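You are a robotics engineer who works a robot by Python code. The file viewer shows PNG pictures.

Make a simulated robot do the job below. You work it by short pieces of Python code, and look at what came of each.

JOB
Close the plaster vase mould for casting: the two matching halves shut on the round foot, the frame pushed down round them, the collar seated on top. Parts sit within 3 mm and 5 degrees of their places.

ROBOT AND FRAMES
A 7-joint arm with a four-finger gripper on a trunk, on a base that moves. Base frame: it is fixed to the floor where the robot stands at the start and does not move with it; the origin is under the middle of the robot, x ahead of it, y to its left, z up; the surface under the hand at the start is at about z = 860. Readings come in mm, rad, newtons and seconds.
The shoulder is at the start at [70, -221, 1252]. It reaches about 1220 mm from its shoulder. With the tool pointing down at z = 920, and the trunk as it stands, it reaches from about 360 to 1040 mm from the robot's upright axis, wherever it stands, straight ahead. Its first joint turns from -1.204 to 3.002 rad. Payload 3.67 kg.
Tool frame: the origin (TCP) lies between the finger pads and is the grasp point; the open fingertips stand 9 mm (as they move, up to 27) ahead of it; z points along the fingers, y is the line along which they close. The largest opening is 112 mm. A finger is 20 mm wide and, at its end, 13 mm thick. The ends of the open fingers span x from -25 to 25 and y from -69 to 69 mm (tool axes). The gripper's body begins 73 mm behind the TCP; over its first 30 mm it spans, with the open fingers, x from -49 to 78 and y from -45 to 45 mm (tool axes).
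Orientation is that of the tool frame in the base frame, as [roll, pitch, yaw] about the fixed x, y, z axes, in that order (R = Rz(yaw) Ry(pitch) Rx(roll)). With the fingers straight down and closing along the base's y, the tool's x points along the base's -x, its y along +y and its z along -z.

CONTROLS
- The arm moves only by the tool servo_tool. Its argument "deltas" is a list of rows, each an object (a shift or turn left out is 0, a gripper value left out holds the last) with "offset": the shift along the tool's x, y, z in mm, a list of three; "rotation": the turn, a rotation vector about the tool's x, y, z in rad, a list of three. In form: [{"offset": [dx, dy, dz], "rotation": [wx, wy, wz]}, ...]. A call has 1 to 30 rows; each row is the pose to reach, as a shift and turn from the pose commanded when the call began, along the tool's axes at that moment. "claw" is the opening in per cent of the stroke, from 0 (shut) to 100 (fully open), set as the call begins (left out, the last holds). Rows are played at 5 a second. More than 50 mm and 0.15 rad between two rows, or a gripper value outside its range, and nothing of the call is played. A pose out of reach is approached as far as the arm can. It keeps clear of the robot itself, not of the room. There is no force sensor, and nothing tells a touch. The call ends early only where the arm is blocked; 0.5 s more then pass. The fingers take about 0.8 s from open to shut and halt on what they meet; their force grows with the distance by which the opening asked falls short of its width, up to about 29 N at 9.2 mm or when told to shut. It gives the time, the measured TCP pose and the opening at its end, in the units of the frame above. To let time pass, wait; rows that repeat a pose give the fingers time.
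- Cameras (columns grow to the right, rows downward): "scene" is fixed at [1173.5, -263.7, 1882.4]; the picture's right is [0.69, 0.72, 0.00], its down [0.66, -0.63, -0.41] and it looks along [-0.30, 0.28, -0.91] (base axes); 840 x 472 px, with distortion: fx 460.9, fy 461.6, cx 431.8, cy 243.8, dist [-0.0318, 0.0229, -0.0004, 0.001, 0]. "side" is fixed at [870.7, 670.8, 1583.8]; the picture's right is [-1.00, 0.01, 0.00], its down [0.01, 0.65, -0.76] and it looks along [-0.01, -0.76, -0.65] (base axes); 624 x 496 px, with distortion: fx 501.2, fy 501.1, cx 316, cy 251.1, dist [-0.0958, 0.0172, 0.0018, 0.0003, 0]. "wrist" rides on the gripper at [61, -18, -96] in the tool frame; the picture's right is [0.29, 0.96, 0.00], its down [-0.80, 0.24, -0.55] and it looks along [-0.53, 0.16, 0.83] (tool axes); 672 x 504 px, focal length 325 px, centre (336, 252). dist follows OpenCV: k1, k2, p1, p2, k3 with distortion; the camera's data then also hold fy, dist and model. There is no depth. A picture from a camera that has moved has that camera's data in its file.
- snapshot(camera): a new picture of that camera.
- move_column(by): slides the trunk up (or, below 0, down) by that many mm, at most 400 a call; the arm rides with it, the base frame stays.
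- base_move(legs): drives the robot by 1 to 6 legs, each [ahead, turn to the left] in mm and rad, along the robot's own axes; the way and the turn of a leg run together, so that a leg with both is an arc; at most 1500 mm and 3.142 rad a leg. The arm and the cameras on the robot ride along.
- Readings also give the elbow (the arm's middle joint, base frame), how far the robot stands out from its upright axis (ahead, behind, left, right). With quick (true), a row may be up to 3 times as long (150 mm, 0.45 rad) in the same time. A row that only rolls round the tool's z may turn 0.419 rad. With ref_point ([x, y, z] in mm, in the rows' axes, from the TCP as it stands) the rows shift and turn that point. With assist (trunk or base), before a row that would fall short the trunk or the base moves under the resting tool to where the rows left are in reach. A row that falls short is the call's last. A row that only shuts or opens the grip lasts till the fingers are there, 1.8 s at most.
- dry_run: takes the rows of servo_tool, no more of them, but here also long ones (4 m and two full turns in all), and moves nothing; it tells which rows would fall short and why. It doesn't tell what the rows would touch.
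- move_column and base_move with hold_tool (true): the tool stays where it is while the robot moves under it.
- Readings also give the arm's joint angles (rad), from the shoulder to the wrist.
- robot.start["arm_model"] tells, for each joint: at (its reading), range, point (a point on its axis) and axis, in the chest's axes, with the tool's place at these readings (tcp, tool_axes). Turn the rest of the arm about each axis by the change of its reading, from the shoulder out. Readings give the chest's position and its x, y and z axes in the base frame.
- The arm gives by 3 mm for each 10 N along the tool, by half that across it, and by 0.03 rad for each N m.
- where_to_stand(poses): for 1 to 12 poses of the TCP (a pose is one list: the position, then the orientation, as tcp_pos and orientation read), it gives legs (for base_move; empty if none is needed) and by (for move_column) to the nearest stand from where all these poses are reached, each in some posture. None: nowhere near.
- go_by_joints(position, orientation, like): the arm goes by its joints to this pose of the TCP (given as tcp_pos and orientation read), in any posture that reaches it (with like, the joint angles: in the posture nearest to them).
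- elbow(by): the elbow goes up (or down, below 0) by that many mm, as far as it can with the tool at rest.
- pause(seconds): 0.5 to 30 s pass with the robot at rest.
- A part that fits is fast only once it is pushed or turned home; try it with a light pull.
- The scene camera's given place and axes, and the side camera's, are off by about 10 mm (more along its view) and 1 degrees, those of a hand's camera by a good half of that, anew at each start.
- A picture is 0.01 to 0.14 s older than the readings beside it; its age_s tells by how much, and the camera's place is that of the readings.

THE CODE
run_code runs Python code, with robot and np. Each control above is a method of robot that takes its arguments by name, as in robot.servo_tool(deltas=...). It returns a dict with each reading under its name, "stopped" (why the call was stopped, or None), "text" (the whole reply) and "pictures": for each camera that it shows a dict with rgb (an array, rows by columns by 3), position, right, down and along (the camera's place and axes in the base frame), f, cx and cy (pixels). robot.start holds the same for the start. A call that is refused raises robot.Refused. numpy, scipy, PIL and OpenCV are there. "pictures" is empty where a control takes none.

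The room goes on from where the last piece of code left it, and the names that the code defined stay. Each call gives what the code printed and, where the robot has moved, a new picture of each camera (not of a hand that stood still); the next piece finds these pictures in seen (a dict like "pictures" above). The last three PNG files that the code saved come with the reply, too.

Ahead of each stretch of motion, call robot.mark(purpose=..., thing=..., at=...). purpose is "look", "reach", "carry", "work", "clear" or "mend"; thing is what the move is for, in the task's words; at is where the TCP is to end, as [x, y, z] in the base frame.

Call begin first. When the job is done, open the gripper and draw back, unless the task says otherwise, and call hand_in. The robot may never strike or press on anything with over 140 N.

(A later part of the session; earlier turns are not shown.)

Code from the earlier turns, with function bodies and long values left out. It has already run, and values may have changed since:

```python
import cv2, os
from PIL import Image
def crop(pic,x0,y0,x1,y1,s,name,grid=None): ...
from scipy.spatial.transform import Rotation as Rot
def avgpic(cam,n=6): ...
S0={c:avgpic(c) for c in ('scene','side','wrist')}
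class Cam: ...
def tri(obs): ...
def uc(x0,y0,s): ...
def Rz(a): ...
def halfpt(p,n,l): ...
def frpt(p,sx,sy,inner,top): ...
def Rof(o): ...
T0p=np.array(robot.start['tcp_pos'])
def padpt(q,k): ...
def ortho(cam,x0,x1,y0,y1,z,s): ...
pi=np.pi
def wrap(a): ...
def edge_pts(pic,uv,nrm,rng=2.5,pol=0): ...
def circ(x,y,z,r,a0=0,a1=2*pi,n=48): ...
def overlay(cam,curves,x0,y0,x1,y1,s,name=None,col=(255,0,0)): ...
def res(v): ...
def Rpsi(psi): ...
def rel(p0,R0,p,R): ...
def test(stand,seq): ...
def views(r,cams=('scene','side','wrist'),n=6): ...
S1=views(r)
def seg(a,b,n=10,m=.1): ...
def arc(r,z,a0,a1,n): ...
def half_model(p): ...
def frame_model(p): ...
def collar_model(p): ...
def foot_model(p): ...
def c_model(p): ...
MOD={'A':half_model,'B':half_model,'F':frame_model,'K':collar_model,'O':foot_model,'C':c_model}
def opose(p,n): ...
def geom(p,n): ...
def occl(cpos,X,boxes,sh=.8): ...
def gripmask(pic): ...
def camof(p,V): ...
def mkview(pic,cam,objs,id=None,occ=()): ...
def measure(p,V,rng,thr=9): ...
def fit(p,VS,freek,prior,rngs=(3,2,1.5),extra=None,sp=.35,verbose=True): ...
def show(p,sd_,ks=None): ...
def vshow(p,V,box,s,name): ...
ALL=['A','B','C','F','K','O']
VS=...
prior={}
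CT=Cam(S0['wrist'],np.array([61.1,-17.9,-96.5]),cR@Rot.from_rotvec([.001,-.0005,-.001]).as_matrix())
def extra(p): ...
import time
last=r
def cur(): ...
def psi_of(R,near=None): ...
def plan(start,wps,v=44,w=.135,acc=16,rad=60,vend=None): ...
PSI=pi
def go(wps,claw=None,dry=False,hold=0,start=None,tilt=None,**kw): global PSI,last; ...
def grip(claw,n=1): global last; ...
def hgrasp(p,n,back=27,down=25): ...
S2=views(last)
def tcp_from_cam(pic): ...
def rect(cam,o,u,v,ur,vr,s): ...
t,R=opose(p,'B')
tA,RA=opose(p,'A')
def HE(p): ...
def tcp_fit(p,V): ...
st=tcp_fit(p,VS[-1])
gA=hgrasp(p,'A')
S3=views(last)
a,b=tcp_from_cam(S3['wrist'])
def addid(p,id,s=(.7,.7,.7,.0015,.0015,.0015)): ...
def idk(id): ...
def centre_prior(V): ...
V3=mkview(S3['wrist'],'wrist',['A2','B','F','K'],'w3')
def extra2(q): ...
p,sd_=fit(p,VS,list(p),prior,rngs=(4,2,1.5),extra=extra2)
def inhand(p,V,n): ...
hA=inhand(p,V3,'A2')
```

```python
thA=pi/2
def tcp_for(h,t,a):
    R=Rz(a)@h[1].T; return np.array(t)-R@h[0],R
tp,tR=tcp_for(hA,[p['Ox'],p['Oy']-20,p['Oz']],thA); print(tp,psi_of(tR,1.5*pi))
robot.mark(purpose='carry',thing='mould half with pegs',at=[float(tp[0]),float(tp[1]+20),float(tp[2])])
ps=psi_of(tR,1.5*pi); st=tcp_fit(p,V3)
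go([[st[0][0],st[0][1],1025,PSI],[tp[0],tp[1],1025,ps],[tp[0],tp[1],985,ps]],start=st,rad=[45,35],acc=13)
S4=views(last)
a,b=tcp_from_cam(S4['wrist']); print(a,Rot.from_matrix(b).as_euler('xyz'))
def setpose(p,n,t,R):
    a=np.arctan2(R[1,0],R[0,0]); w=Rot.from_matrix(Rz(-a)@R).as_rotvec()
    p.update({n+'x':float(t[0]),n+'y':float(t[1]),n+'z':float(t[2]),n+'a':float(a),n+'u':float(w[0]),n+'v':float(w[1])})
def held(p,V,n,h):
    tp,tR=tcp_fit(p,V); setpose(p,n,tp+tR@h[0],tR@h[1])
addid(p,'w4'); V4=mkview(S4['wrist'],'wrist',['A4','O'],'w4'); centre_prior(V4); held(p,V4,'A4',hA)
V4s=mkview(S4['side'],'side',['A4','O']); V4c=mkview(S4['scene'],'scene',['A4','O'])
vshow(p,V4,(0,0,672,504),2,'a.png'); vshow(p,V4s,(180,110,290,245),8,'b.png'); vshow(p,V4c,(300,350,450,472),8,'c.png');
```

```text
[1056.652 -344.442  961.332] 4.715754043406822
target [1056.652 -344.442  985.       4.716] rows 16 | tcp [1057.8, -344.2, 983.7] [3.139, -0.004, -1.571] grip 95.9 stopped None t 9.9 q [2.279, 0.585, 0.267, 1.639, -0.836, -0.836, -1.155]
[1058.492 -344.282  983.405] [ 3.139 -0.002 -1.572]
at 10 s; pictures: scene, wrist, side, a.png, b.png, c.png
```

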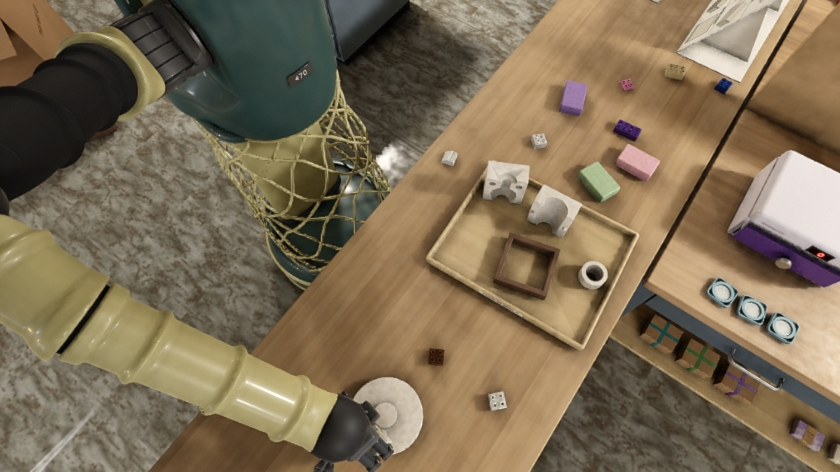

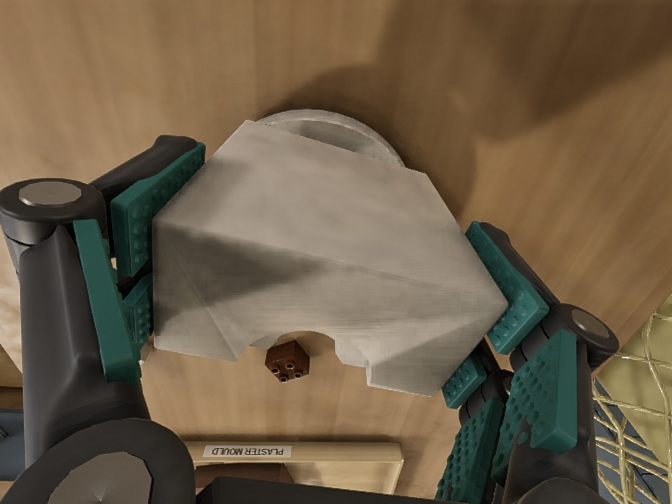

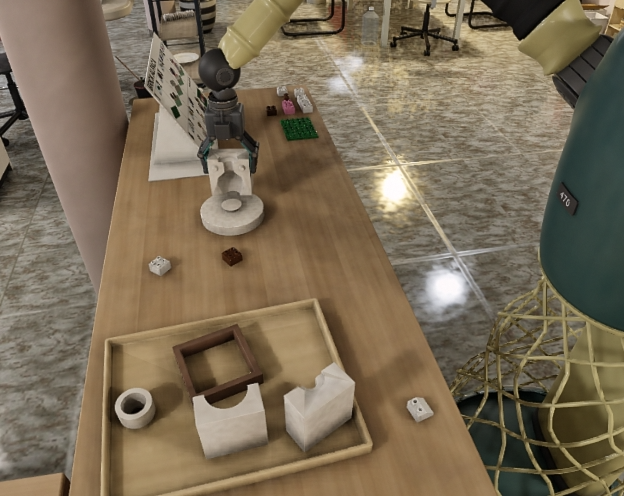

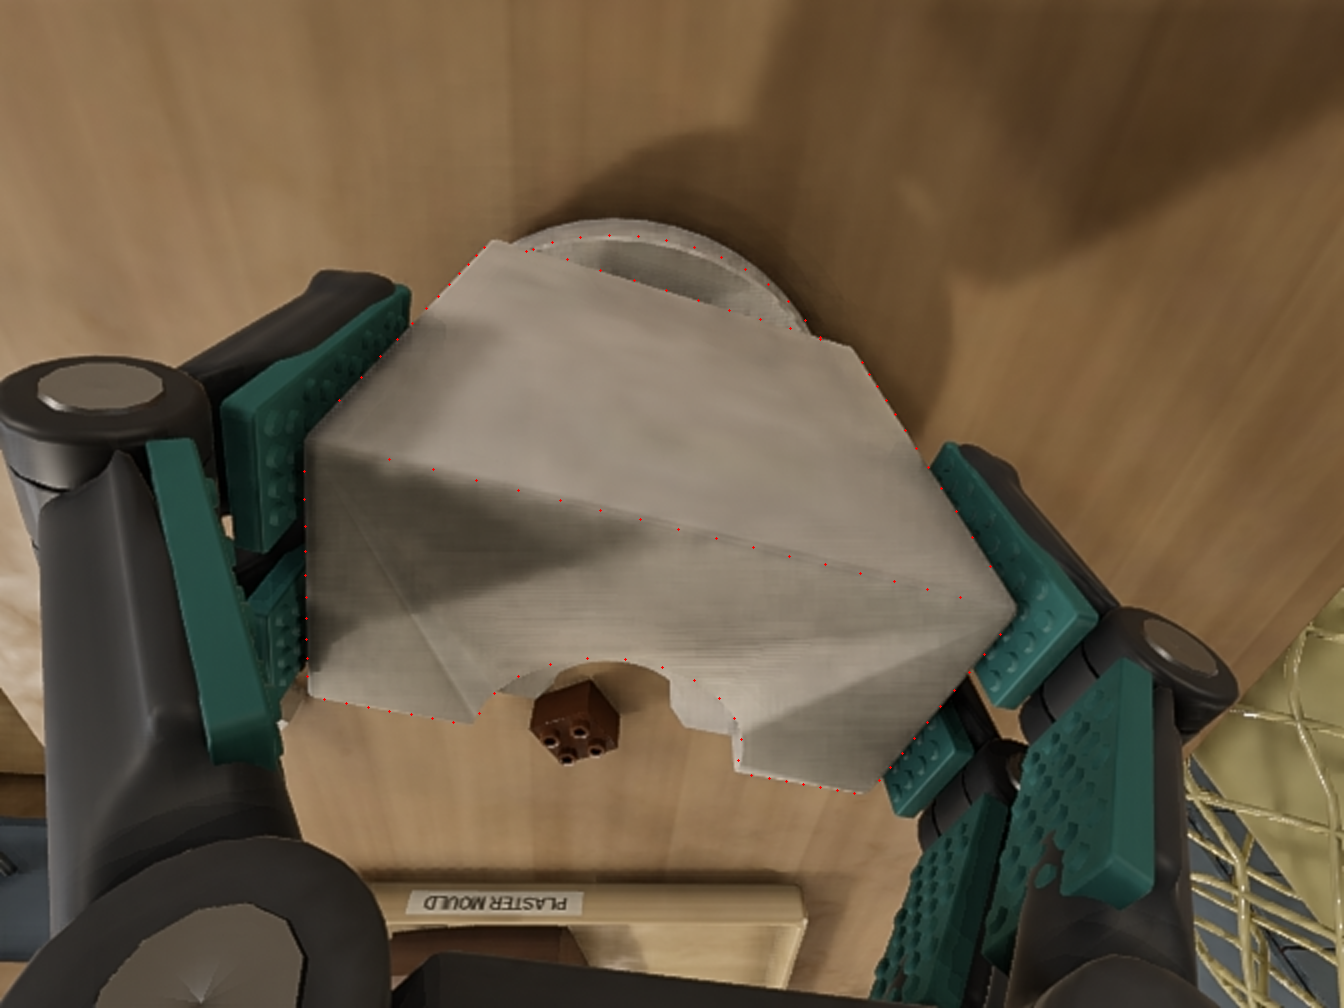

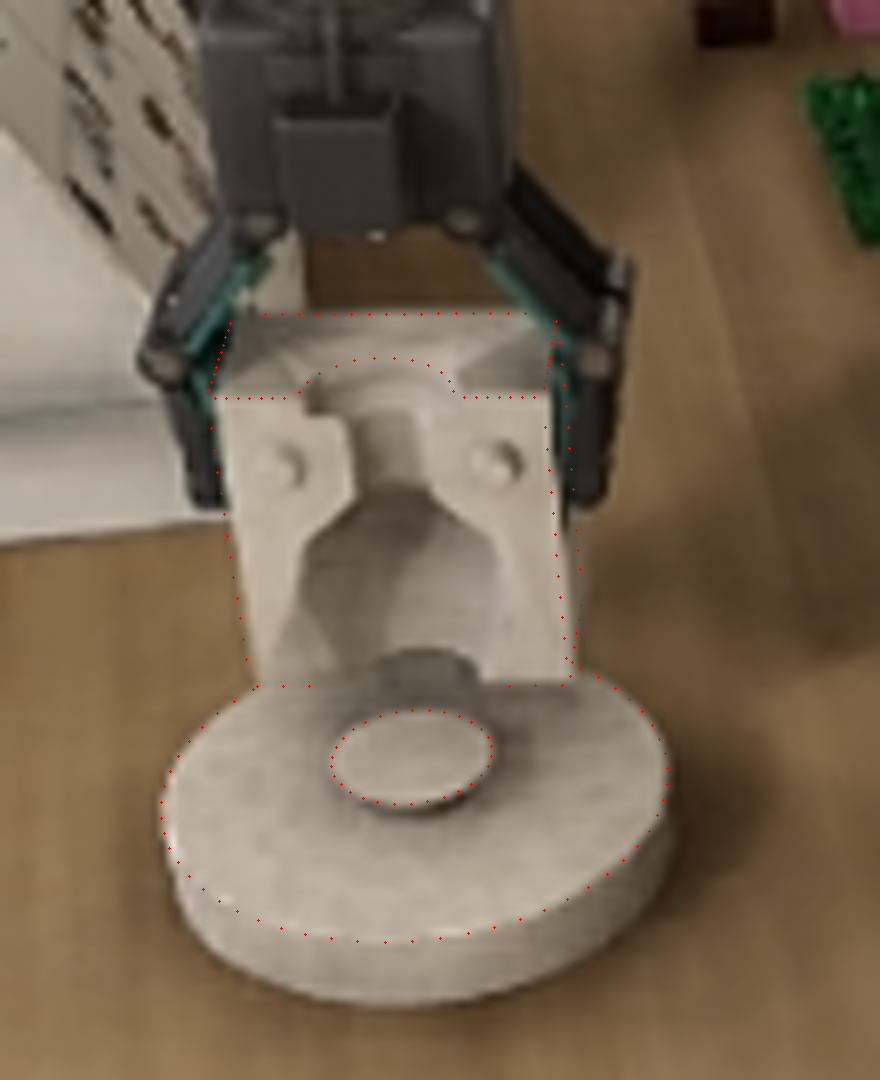

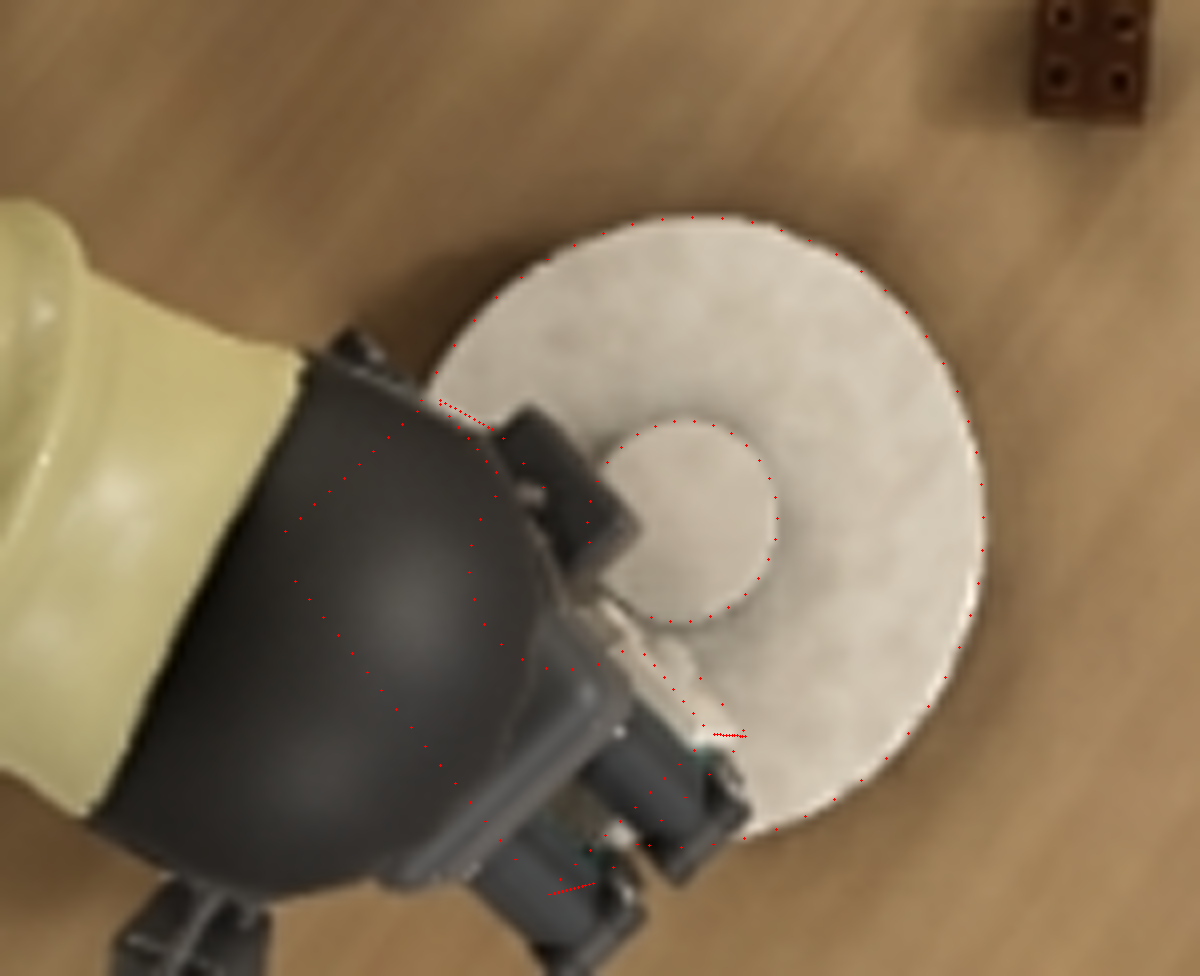

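```python
def occl(cpos,X,boxes,sh=.8):
    o=np.zeros(len(X),bool)
    for R,c,h in boxes:
        a=(cpos-c)@R; d=(X-cpos)@R; h=h-sh; d=np.where(np.abs(d)<1e-9,1e-9,d)
        if len(h)==3:
            t1=(-h-a)/d;t2=(h-a)/d; tn=np.minimum(t1,t2).max(1); tf=np.maximum(t1,t2).min(1)
        else:
            A=(d[:,:2]**2).sum(1); B=d[:,:2]@a[:2]; C=a[:2]@a[:2]-h[0]**2; D=B*B-A*C; sq=np.sqrt(np.maximum(D,0))
            z1=(-h[1]-a[2])/d[:,2]; z2=(h[1]-a[2])/d[:,2]
            tn=np.maximum((-B-sq)/A,np.minimum(z1,z2)); tf=np.minimum((-B+sq)/A,np.maximum(z1,z2)); tf=np.where(D>0,tf,-1)
        o|=(tn<tf)&(tn<1)&(tf>0)
    return o
def foot_model(p): return [arc(p['OR'],0,0,2*pi*119/120,120),arc(p['Or'],p['Oh'],0,2*pi*29/30,30),arc(p['OR'],-p['OT'],0,2*pi*89/90,90)],[(np.array([0,0,-p['OT']/2]),np.array([p['OR'],p['OT']/2])),(np.array([0,0,p['Oh']/2]),np.array([p['Or'],p['Oh']/2]))]
def collar_model(p): return [arc(p['KR'],0,0,2*pi*35/36,36),arc(p['Kr'],0,0,2*pi*23/24,24),arc(p['KR'],-p['KT'],0,2*pi*35/36,36)],[(np.array([0,0,-p['KT']/2]),np.array([p['KR'],p['KT']/2]))]
MOD['O']=foot_model; MOD['K']=collar_model; p['OT']=24.; p['KT']=27.
V4s=mkview(S4['side'],'side',['A4'],occ=['O']); VS+=[V4,V4s]
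def tie(q,V,n,Vref,nref,s=.15,sr=.002):
    h=inhand(q,V,n); g=inhand(q,Vref,nref)
    return np.r_[((h[0]+h[1]@[0,0,80])-(g[0]+g[1]@[0,0,80]))/s,Rot.from_matrix(h[1].T@g[1]).as_rotvec()/sr]
def extra3(q): return np.r_[extra2(q),tie(q,V4,'A4',V3,'A2')]
t=time.time();p,sd_=fit(p,VS,list(p),prior,rngs=(2.5,1.5),extra=extra3); show(p,sd_); print(time.time()-t)
print('A4 - foot',p['A4x']-p['Ox'],p['A4y']-p['Oy'],p['A4z']-p['Oz'],'table',p['Oz']-p['OT'])
vshow(p,V4,(220,90,460,200),5,'a.png'); vshow(p,V4s,(190,135,275,245),10,'b.png');
```

```text
scene {'A': (97, 0.14), 'B': (108, 0.25), 'C': (34, 0.1), 'F': (145, 0.27), 'K': (78, 0.06), 'O': (186, 0.12)}
side {'A': (108, 0.26), 'B': (105, 0.22), 'C': (31, 0.22), 'F': (117, 0.3), 'K': (78, 0.08), 'O': (194, 0.11)}
w0 {'A': (91, 0.18), 'B': (81, 0.32), 'C': (33, 0.1), 'F': (114, 0.16), 'K': (79, 0.12)}
w1 {'A': (94, 0.18), 'B': (100, 0.16), 'C': (34, 0.18), 'F': (130, 0.2), 'K': (78, 0.11), 'O': (72, 0.08)}
w2 {'A': (83, 0.16), 'B': (39, 0.34), 'C': (1, 0.9), 'F': (129, 0.16), 'K': (68, 0.11)}
w3 {'A2': (39, 0.14), 'B': (18, 0.22), 'F': (73, 0.11), 'K': (54, 0.1)}
w4 {'A4': (51, 0.1), 'O': (31, 0.1)}
side {'A4': (89, 0.16)}
zf=866.5(1); Wt=95.4(0.1); Wb=95.3(0.2); Dt=47.2(0.09); Db=47.6(0.1); H=99.3(0.2); rc=22.1(0.06); FL=121.2(0.2); FW=121.7(0.2); Fl=102.0(0.2); Fw=100.9(0.1); Flb=102.2(0.5); Fwb=100.1(0.2); Fh=27.9(0.2); KR=29.1(0.06); Kr=19.5(0.07); Kz=900.5(1); Oz=885.2(1); OR=75.1(0.09); Or=23.7(0.1); Oh=10.5(0.4); CD=48.1(0.3); CW=95.7(0.2); CH=99.3(0.3); Cx=996.1(0.5); Cy=258.2(0.5); Ca=-1.309(0.003); Ax=910.0(0.3); Ay=84.2(0.3); Aa=0.06269(0.001); Bx=873.1(0.4); By=238.8(0.4); Ba=-0.9075(0.001); Fx=1032.7(0.4); Fy=152.3(0.4); Fa=0.4547(0.001); Kx=1151.7(0.5); Ky=241.9(0.5); Ox=1057.4(0.5); Oy=-296.2(0.5); scene0=-1.072(1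); scene1=-4.171(2); scene2=12.2(1); scene3=-0.01419(0.002); scene4=-0.01148(0.001); scene5=-0.006111(0.001); side0=-3.716(1); side1=-6.989(1); side2=-6.15(1); side3=-0.01147(0.0007); side4=0.008234(0.001); side5=-0.004526(0.0008); wrist0=1.098(0.1); wrist1=-7.829(0.6); wrist2=2.97(0.9); wrist3=-0.01724(0.0008); wrist4=0.008714(0.0009); wrist5=0.0005622(0.0008); w0_0=0.1715(0.4); w0_1=-1.011(0.4); w0_2=0.3667(0.4); w0_3=-0.0009331(0.0007); w0_4=-0.0002468(0.0008); w0_5=-0.0007362(0.0007); w1_0=-0.3531(0.3); w1_1=-0.1006(0.3); w1_2=-0.3365(0.3); w1_3=-0.001588(0.0007); w1_4=0.001205(0.0007); w1_5=0.0006228(0.0007); q0=24.9(0.1); q1=5.23(0.1); q2=56.5(0.3); q3=58.1(0.3); q4=8.762(1); q5=-35.9(1); w2_0=1.067(0.3); w2_1=-0.267(0.3); w2_2=0.2802(0.3); w2_3=0.0008485(0.0007); w2_4=-0.001703(0.0007); w2_5=0.001104(0.0006); w3_0=0.5436(0.3); w3_1=0.7045(0.3); w3_2=0.3766(0.3); w3_3=0.001093(0.0008); w3_4=0.0006355(0.0009); w3_5=0.0003512(0.0007); A2x=910.4(0.4); A2y=84.8(0.3); A2a=0.06711(0.002); A2u=0.0006243(0.001); A2v=-0.0009141(0.002); A2z=866.1(1); w4_0=0.7239(0.4); w4_1=0.2634(0.5); w4_2=-0.3626(0.4); w4_3=0.000673(0.001); w4_4=0.001481(0.001); w4_5=-0.0003964(0.001); A4x=1057.7(0.5); A4y=-316.8(0.5); A4z=907.9(1); A4a=1.571(0.002); A4u=0.002222(0.002); A4v=0.002941(0.002); OT=22.9(0.2); KT=26.9(0.1)
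33.18325924873352
A4 - foot 0.32572151003114413 -20.62637233614373 22.634609554047984 table 862.2702811685153
at 10 s; pictures: a.png, b.png
```

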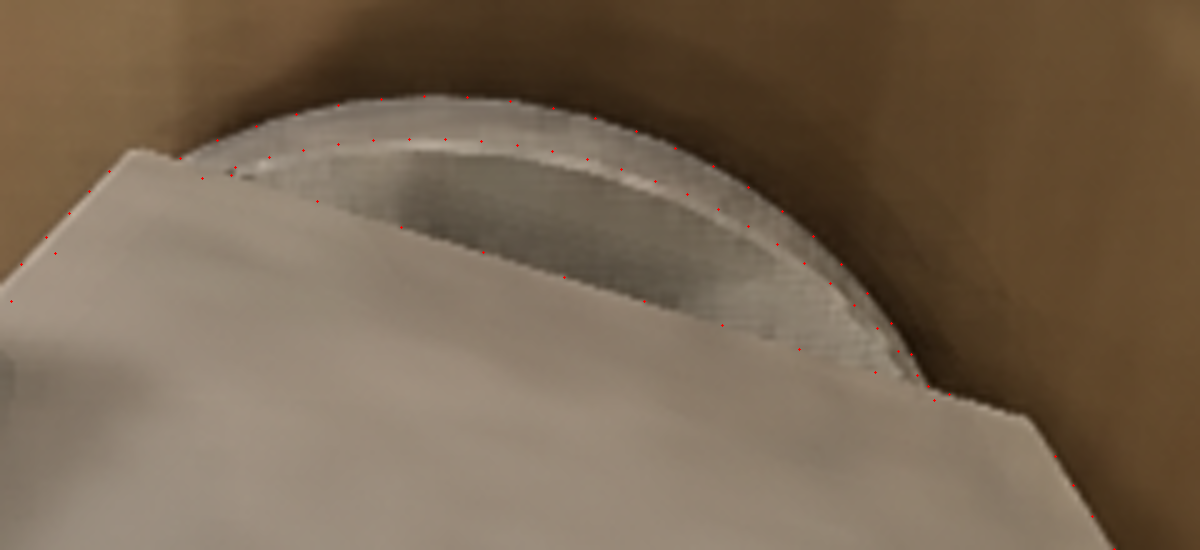

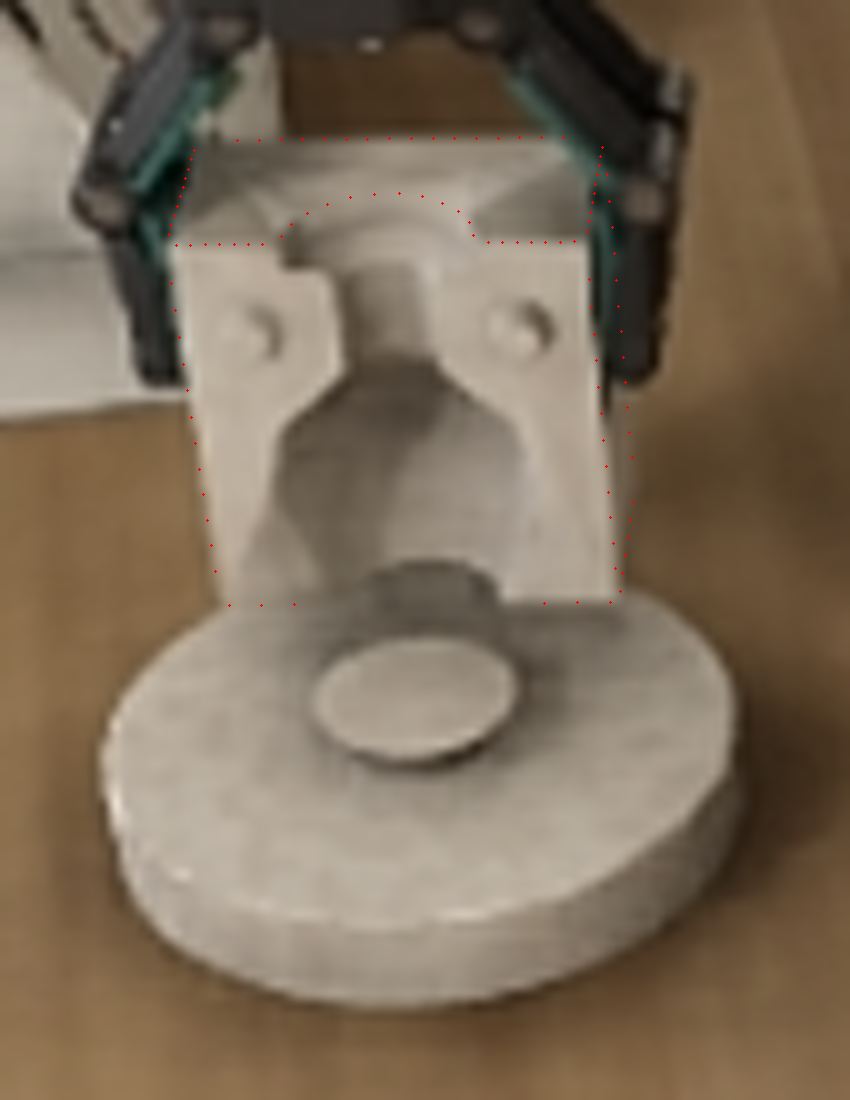

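```python
def goseq(segs,claw=None,start=None,dry=False):
    # several stretches in one call, each easing to its end
    global last,PSI
    p_,R_=cur() if start is None else start
    s=list(p_)+[psi_of(R_,PSI)]; Qs=[]
    for wps,kw in segs:
        Q=plan(s,wps,**kw); Qs.append(Q); s=list(Q[-1])
    Q=np.vstack(Qs); rows=[rel(p_,R_,q[:3],Rpsi(q[3])) for q in Q]
    if dry: print(len(rows),robot.dry_run(deltas=rows)['text']); return Q
    a=dict(deltas=rows)
    if claw is not None: a['claw']=claw
    last=robot.servo_tool(**a); PSI=Q[-1,3]
    print('target',Q[-1],'rows',len(rows),'| tcp',last['tcp_pos'],last['orientation'],'grip',last['grip_width'],'stopped',last['stopped'],'t',last['clock'])
hA=inhand(p,V4,'A4'); st=tcp_fit(p,V4); print(st[0],Rot.from_matrix(st[1]).as_euler('xyz'),hA[0],Rot.from_matrix(hA[1]@Rpsi(pi).T).as_rotvec())
ps=psi_of(st[1],PSI)
tp=np.array([p['Ox'],p['Oy'],p['Oz']-.5])-Rpsi(ps)@hA[0]; print(tp)
robot.mark(purpose='carry',thing='mould half with pegs',at=[float(a) for a in tp])
goseq([([[tp[0],tp[1]-19,tp[2],ps]],dict(v=12,acc=10,vend=3)),([[tp[0],tp[1],tp[2],ps]],dict(v=7,acc=3,vend=2.5))],start=st)
S5=views(last)
addid(p,'w5'); V5=mkview(S5['wrist'],'wrist',['A5','O5'],'w5'); centre_prior(V5); held(p,V5,'A5',hA)
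p.update(O5x=p['Ox'],O5y=p['Oy'],O5z=p['Oz'])
V5s=mkview(S5['side'],'side',['A5','O5']); V5c=mkview(S5['scene'],'scene',['O5'],occ=['A5']); V5c['bad']=[(300,350,385,472),(300,420,402,472)]
def pk(n,full=True): return [n+a for a in ('xyzauv' if full else 'xyz')]
p,sd5=fit(p,[V5,V5s,V5c],idk('w5')+pk('A5')+pk('O5',False),{**prior,'O5z':(p['Oz'],.2)},rngs=(3,1.5),extra=lambda q:tie(q,V5,'A5',V4,'A4',.5,.005)); show(p,sd5)
print('A5 - foot',p['A5x']-p['O5x'],p['A5y']-p['O5y'],p['A5z']-p['O5z'],'in hand',inhand(p,V5,'A5')[0])
vshow(p,V5,(120,50,560,420),3,'a.png'); vshow(p,V5s,(190,135,275,245),10,'b.png');
```

```text
[1057.655 -344.584  983.814] [ 3.139 -0.003 -1.571] [-27.98   -0.25   75.874] [ 0.001 -0.    -0.001]
[1057.108 -324.193  960.593]
target [1057.108 -324.193  960.593    4.712] rows 9 | tcp [1054.6, -325.3, 961.0] [-3.141, -0.001, -1.571] grip 95.9 stopped None t 12.0
w5 {'A5': (50, 0.15), 'O5': (65, 0.12)}
side {'A5': (90, 0.18), 'O5': (151, 0.11)}
scene {'O5': (87, 0.12)}
w5_0=0.4076(0.2); w5_1=0.4146(0.2); w5_2=-1.963(0.2); w5_3=-0.0001237(0.001); w5_4=-0.0008661(0.001); w5_5=-0.001398(0.001); A5x=1056.2(0.1); A5y=-296.8(0.1); A5z=886.7(0.2); A5a=1.57(0.002); A5u=-0.001994(0.001); A5v=-0.003612(0.002); O5x=1057.2(0.08); O5y=-295.9(0.1); O5z=885.2(0.1)
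A5 - foot -0.9460424875123863 -0.974481463989946 1.4887229633596917 in hand [-28.052  -0.25   75.693]
at 12 s; pictures: scene, wrist, side, a.png, b.png
```

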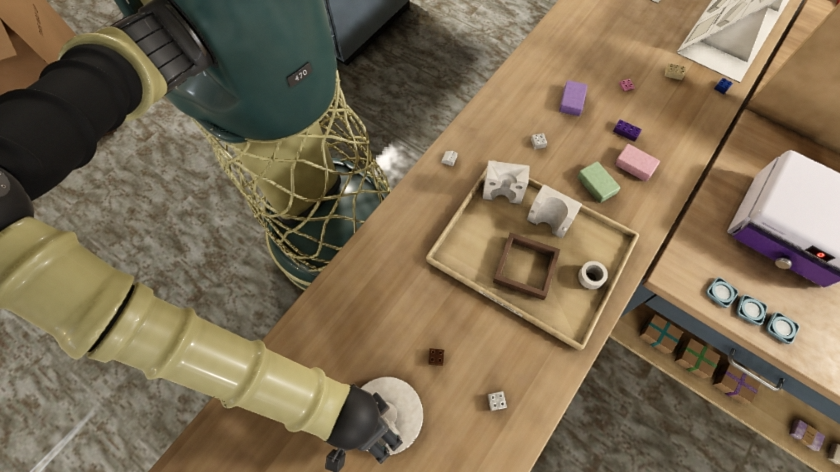

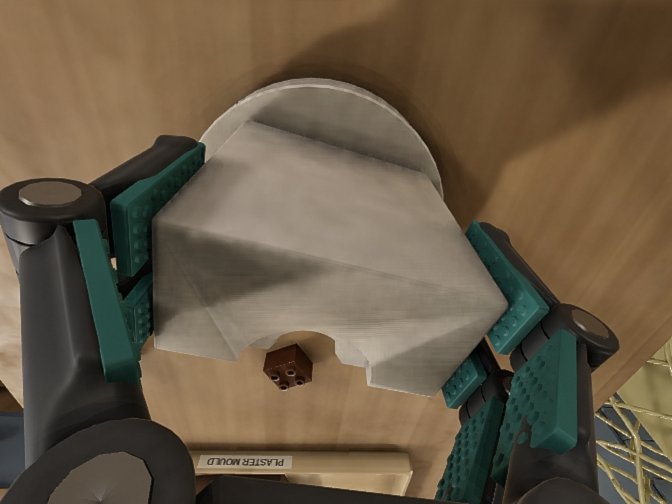

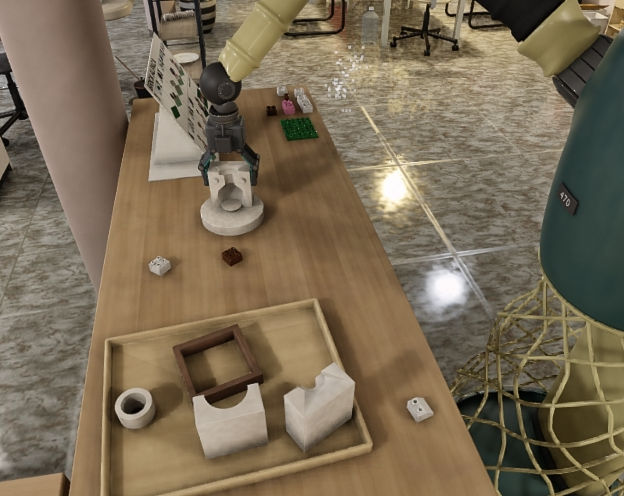

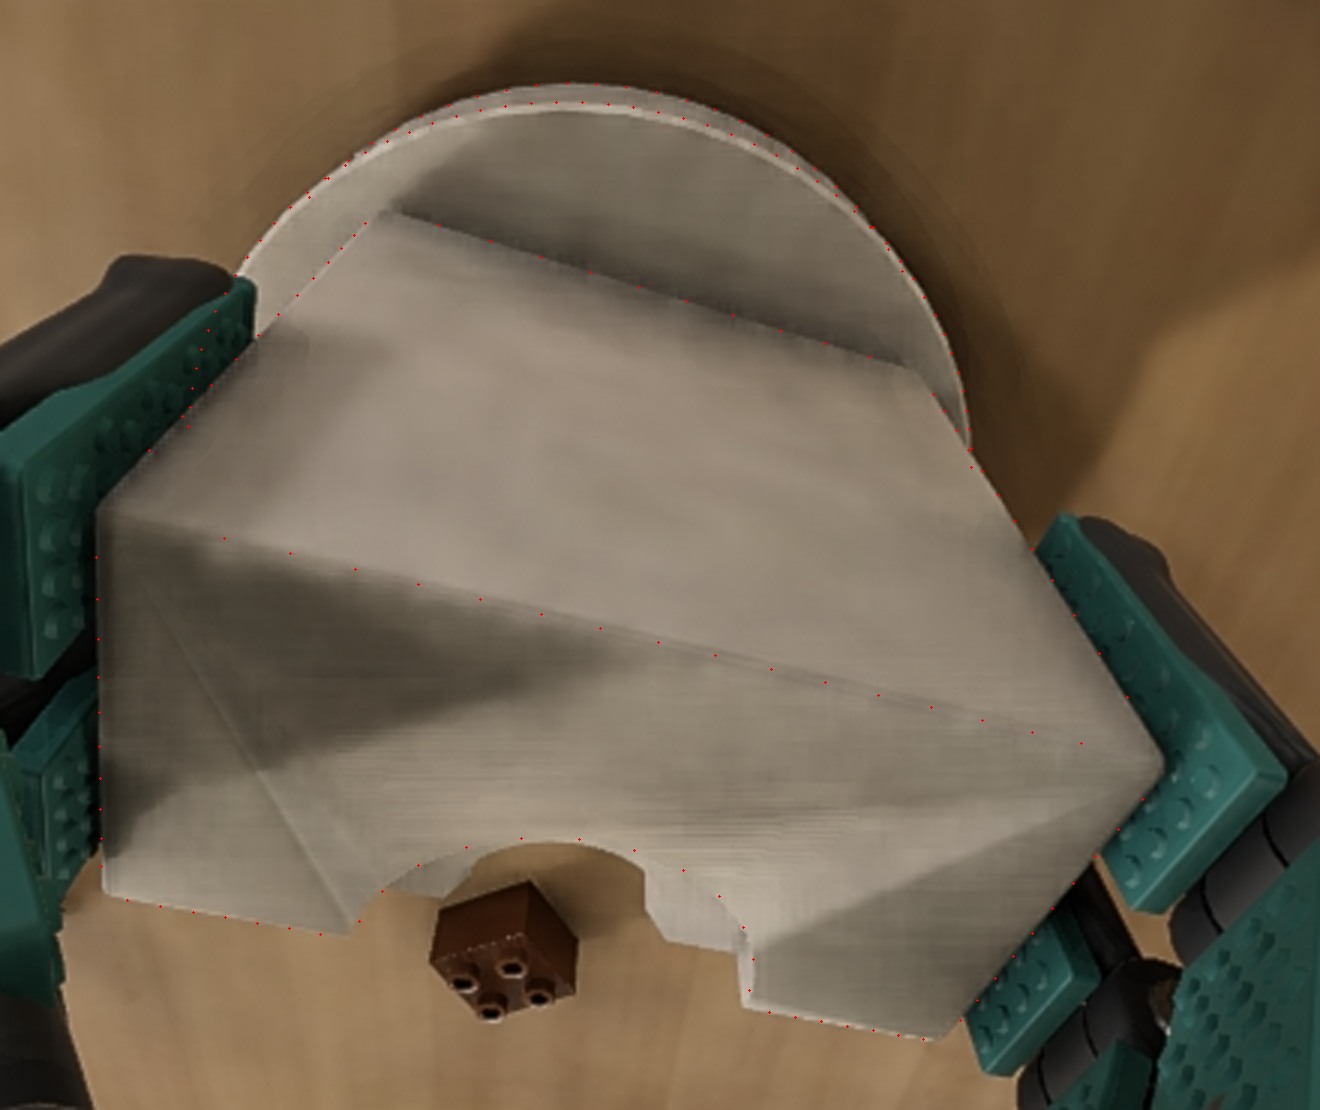

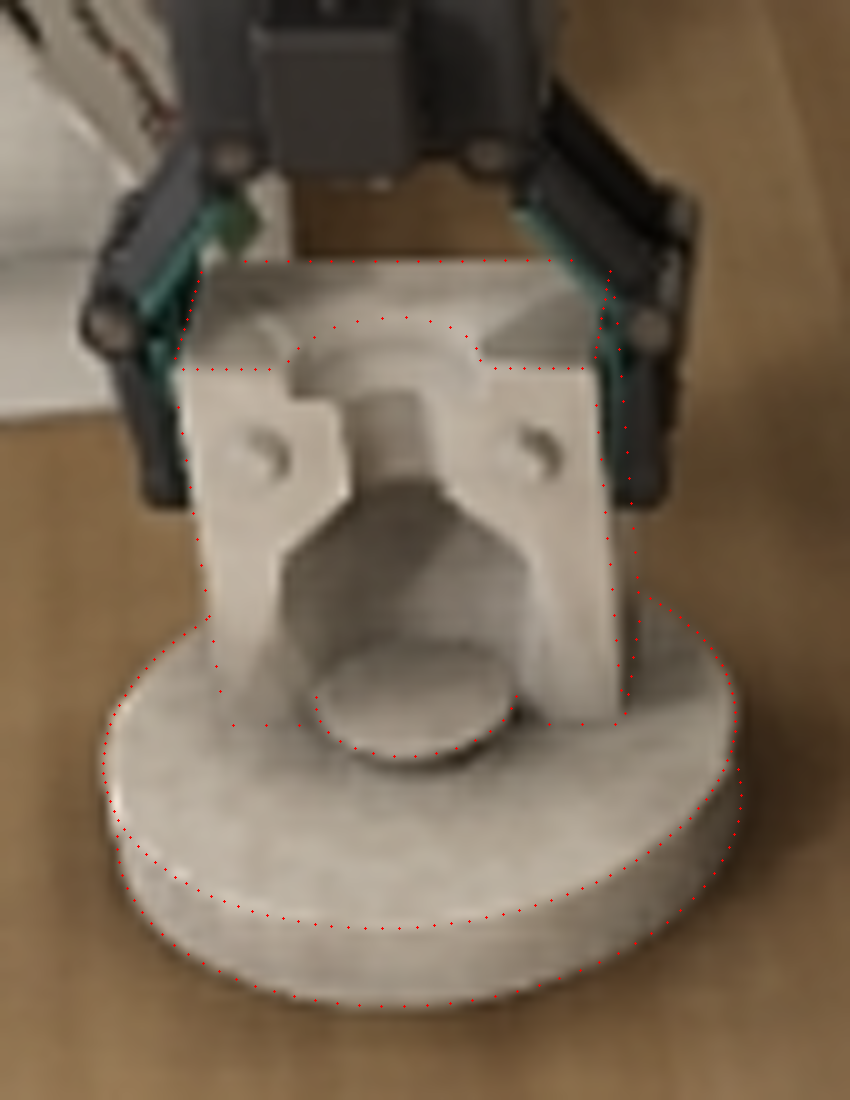

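```python
st=tcp_fit(p,V5); ps=psi_of(st[1],PSI)
go([[st[0][0]+.9,st[0][1]+1.1,st[0][2],ps]],start=st,v=5,acc=5)
gB=hgrasp(p,'B'); psB=2*pi+p['Ba']; print(gB,psB)
a,_=cur()
robot.mark(purpose='clear',thing='mould half with pegs',at=[float(a[0]),float(a[1]),1030.])
grip(100)
S6=views(last)
robot.mark(purpose='reach',thing='mould half with sockets',at=[float(x) for x in gB])
a,_=cur()
go([[a[0],a[1],1055,PSI],[gB[0],gB[1],1055,psB],[gB[0],gB[1],1003,psB]],rad=[45,35],acc=14)
S7=views(last)
addid(p,'w7'); V7=mkview(S7['wrist'],'wrist',['B','C','F','K'],'w7'); centre_prior(V7)
for k in 'xyzauv': p['A6'+k]=p['A5'+k]
p['A6x']+=.9; p['A6y']+=1; p['A6u']=p['A6v']=0.
V7c=mkview(S7['scene'],'scene',['A6','O5']); V7s=mkview(S7['side'],'side',['A6','O5'])
vshow(p,V7,(0,0,672,504),2,'a.png'); vshow(p,V7c,(335,360,445,472),9,'b.png');
```

```text
target [1056.825 -323.804  962.375    4.711] rows 1 | tcp [1057.4, -324.4, 961.0] [-3.141, -0.001, -1.571] grip 95.9 stopped None t 12.5 q [2.246, 0.553, 0.272, 1.649, -0.833, -0.791, -1.126]
[856.495 260.124 940.806] 5.375724529553656
tcp [1057.4, -323.9, 960.4] [3.141, 0.001, -1.571] grip 111.7 stopped None t 13.2
target [ 856.495  260.124 1003.       5.376] rows 19 | tcp [854.2, 259.8, 1003.7] [3.141, -0.003, -0.899] grip 111.7 stopped None t 17.6 q [2.255, -0.169, 0.785, 1.744, -0.757, -0.766, -0.927]
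at 18 s; pictures: scene, wrist, side, a.png, b.png
```

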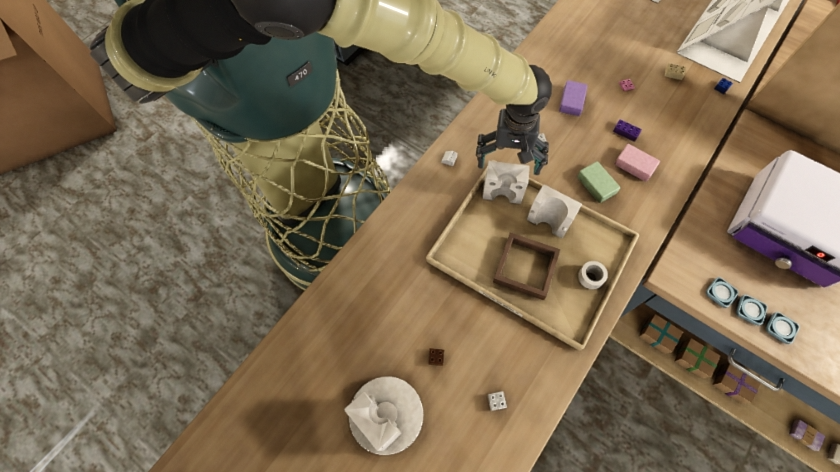

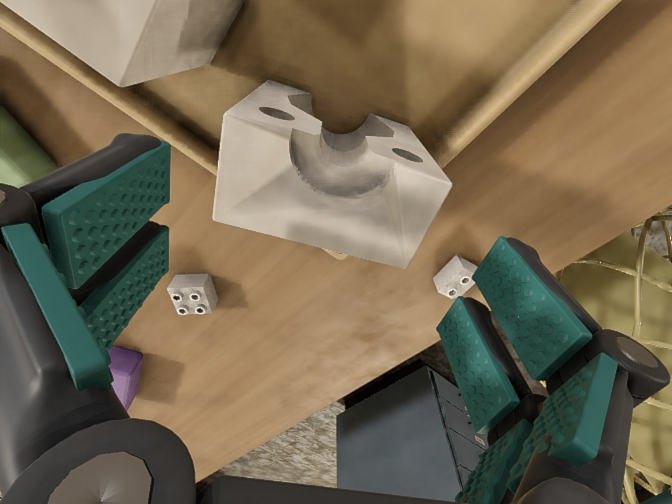

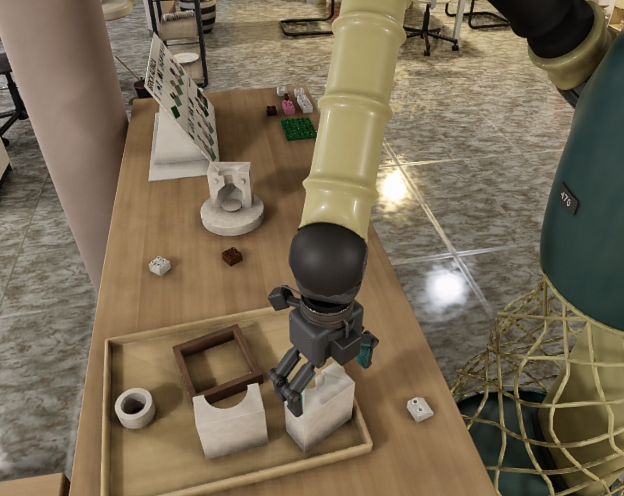

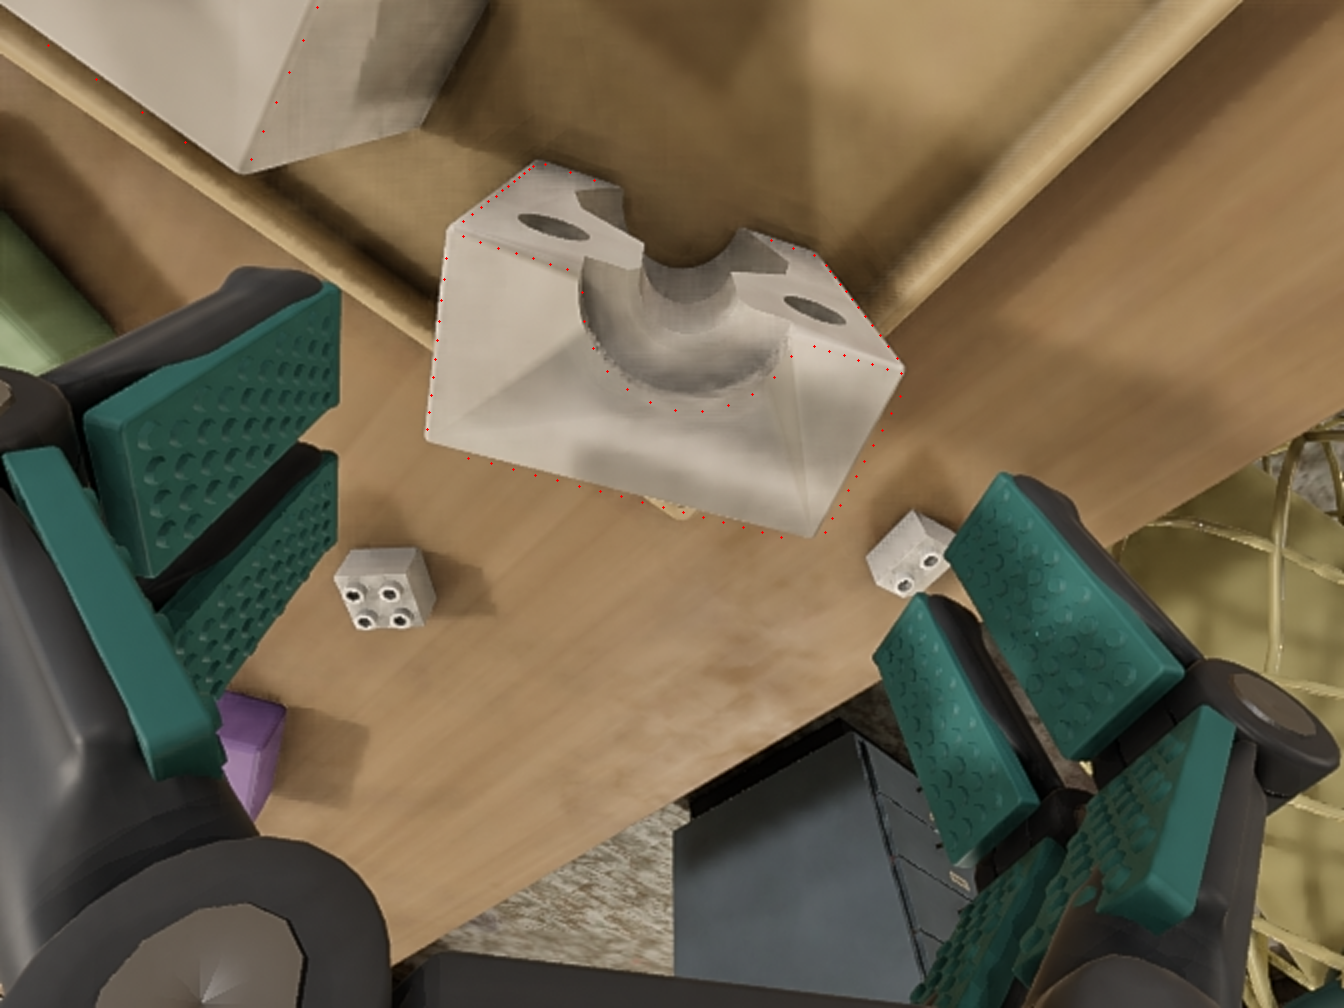

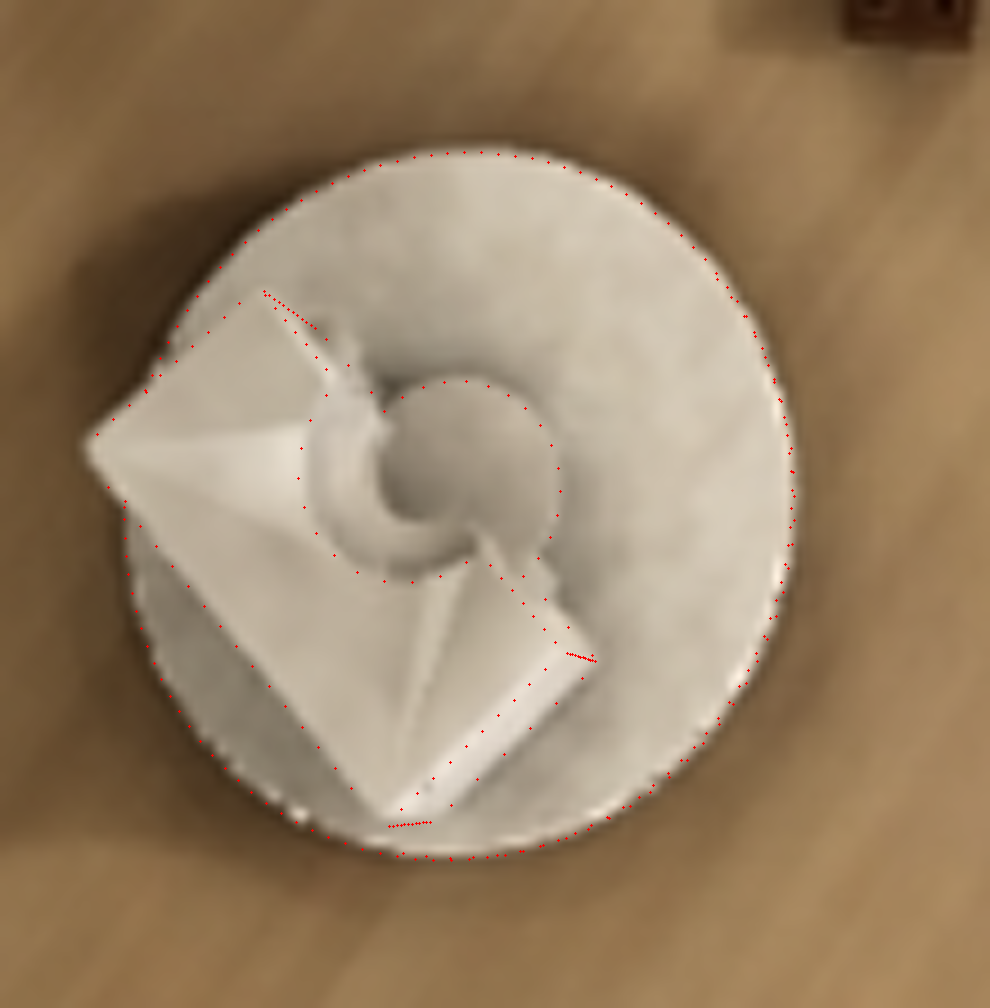

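```python
p.update(O6x=p['O5x'],O6y=p['O5y']+1,O6z=p['Oz'])
for k in('A6u','A6v'): p.pop(k,None)
V7c=mkview(S7['scene'],'scene',['A6','O6']); V7s=mkview(S7['side'],'side',['A6','O6'])
V7=mkview(S7['wrist'],'wrist',['B','C'],'w7'); centre_prior(V7)
p,sd7=fit(p,[V7],idk('w7'),{**prior,**{k:(0,2 if i<3 else .003) for i,k in enumerate(idk('w7'))}},rngs=(6,3,1.5)); show(p,sd7)
VS+=[V7,V7c,V7s]
old=[k for k in p if k.startswith(('A5','O5','w5'))]
def extra4(q): return np.r_[extra3(q),(q['O6z']-q['Oz'])/.05]
t=time.time();p,sd_=fit(p,VS,[k for k in p if k not in old],prior,rngs=(2.5,1.5),extra=extra4); show(p,sd_); print(time.time()-t)
print('A6 - foot',p['A6x']-p['O6x'],p['A6y']-p['O6y'],p['A6z']-p['O6z'],p['A6a'])
st=tcp_fit(p,V7); print(st[0],Rot.from_matrix(st[1]).as_euler('xyz'),hgrasp(p,'B'))
vshow(p,V7,(190,60,480,290),4,'a.png');
```

```text
w7 {'B': (78, 0.2), 'C': (4, 0.24)}
w7_0=1.296(0.2); w7_1=1.727(0.2); w7_2=-1.244(0.1); w7_3=1.14e-05(0.001); w7_4=-0.002844(0.001); w7_5=-0.0006527(0.0009)
scene {'A': (97, 0.16), 'B': (108, 0.24), 'C': (34, 0.13), 'F': (147, 0.26), 'K': (78, 0.06), 'O': (186, 0.12)}
side {'A': (107, 0.21), 'B': (104, 0.19), 'C': (31, 0.21), 'F': (118, 0.31), 'K': (78, 0.08), 'O': (194, 0.1)}
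w0 {'A': (91, 0.22), 'B': (81, 0.25), 'C': (33, 0.08), 'F': (114, 0.16), 'K': (78, 0.12)}
w1 {'A': (94, 0.17), 'B': (100, 0.16), 'C': (34, 0.17), 'F': (130, 0.2), 'K': (78, 0.11), 'O': (73, 0.09)}
w2 {'A': (77, 0.15), 'B': (41, 0.27), 'C': (1, 0.99), 'F': (129, 0.16), 'K': (68, 0.11)}
w3 {'A2': (39, 0.11), 'B': (16, 0.14), 'F': (74, 0.1), 'K': (54, 0.1)}
w4 {'A4': (51, 0.11), 'O': (30, 0.09)}
side {'A4': (89, 0.14)}
w7 {'B': (84, 0.16), 'C': (4, 0.08)}
scene {'A6': (101, 0.31), 'O6': (166, 0.11)}
side {'A6': (92, 0.14), 'O6': (151, 0.13)}
zf=866.1(1); Wt=95.4(0.1); Wb=95.2(0.2); Dt=47.4(0.08); Db=47.7(0.1); H=99.3(0.2); rc=22.2(0.05); FL=121.3(0.2); FW=121.7(0.2); Fl=102.1(0.2); Fw=101.0(0.1); Flb=102.3(0.5); Fwb=100.1(0.2); Fh=27.9(0.2); KR=29.1(0.06); Kr=19.5(0.07); Kz=900.2(1); Oz=885.0(1); OR=75.0(0.08); Or=23.7(0.1); Oh=10.4(0.3); CD=48.0(0.3); CW=95.8(0.2); CH=99.3(0.2); Cx=996.5(0.4); Cy=258.3(0.4); Ca=-1.309(0.003); Ax=910.4(0.3); Ay=84.2(0.3); Aa=0.06211(0.001); Bx=873.6(0.3); By=239.0(0.3); Ba=-0.9049(0.001); Fx=1033.1(0.3); Fy=152.3(0.3); Fa=0.4543(0.001); Kx=1152.2(0.4); Ky=241.8(0.4); Ox=1057.6(0.4); Oy=-296.4(0.5); scene0=-0.9338(1); scene1=-1.447(2); scene2=12.0(1); scene3=-0.0119(0.001); scene4=-0.01141(0.001); scene5=-0.005581(0.0009); side0=-3.944(0.8); side1=-6.456(1); side2=-6.273(1); side3=-0.0112(0.0006); side4=0.008276(0.0009); side5=-0.00372(0.0008); wrist0=1.239(0.1); wrist1=-7.803(0.6); wrist2=3.098(0.9); wrist3=-0.01745(0.0007); wrist4=0.007607(0.0008); wrist5=0.0007334(0.0008); w0_0=0.3527(0.4); w0_1=-1.123(0.3); w0_2=0.5409(0.4); w0_3=-0.0008965(0.0007); w0_4=0.0001134(0.0007); w0_5=-0.0006675(0.0007); w1_0=-0.3526(0.3); w1_1=-0.001725(0.3); w1_2=-0.1342(0.3); w1_3=-0.001372(0.0007); w1_4=0.001618(0.0007); w1_5=0.0006701(0.0006); q0=24.9(0.1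); q1=5.223(0.1); q2=56.4(0.2); q3=58.0(0.2); q4=8.727(1); q5=-35.9(1); w2_0=0.9407(0.3); w2_1=-0.3439(0.3); w2_2=0.6124(0.3); w2_3=0.0007084(0.0006); w2_4=-0.001318(0.0007); w2_5=0.001106(0.0006); w3_0=0.4465(0.3); w3_1=0.5208(0.3); w3_2=0.6075(0.3); w3_3=0.0008887(0.0007); w3_4=0.0007934(0.0009); w3_5=0.0003814(0.0007); A2x=910.6(0.3); A2y=84.7(0.3); A2a=0.06627(0.002); A2u=-9.237e-06(0.001); A2v=-0.0005178(0.002); A2z=865.7(1); w4_0=0.7034(0.4); w4_1=0.05754(0.5); w4_2=-0.5371(0.4); w4_3=0.0009164(0.001); w4_4=0.001429(0.001); w4_5=-0.0003956(0.001); A4x=1057.9(0.5); A4y=-316.9(0.5); A4z=907.8(1); A4a=1.571(0.002); A4u=0.001372(0.002); A4v=0.003645(0.002); OT=22.9(0.1); KT=26.9(0.1); w7_0=0.3706(0.4); w7_1=1.266(0.3); w7_2=-1.182(0.3); w7_3=0.0002158(0.0009); w7_4=0.001023(0.0009); w7_5=0.00023(0.0009); A6x=1056.7(0.5); A6y=-295.2(0.5); A6z=885.8(1); A6a=1.578(0.004); O6x=1057.1(0.4); O6y=-295.2(0.5); O6z=885.0(1)
63.237141847610474
A6 - foot -0.4175089415546154 0.015973188644693437 0.8108059854785097 1.5775978287676446
[ 853.706  260.449 1004.608] [-3.14  -0.001 -0.901] [856.915 260.19  940.318]
at 18 s; pictures: a.png
```

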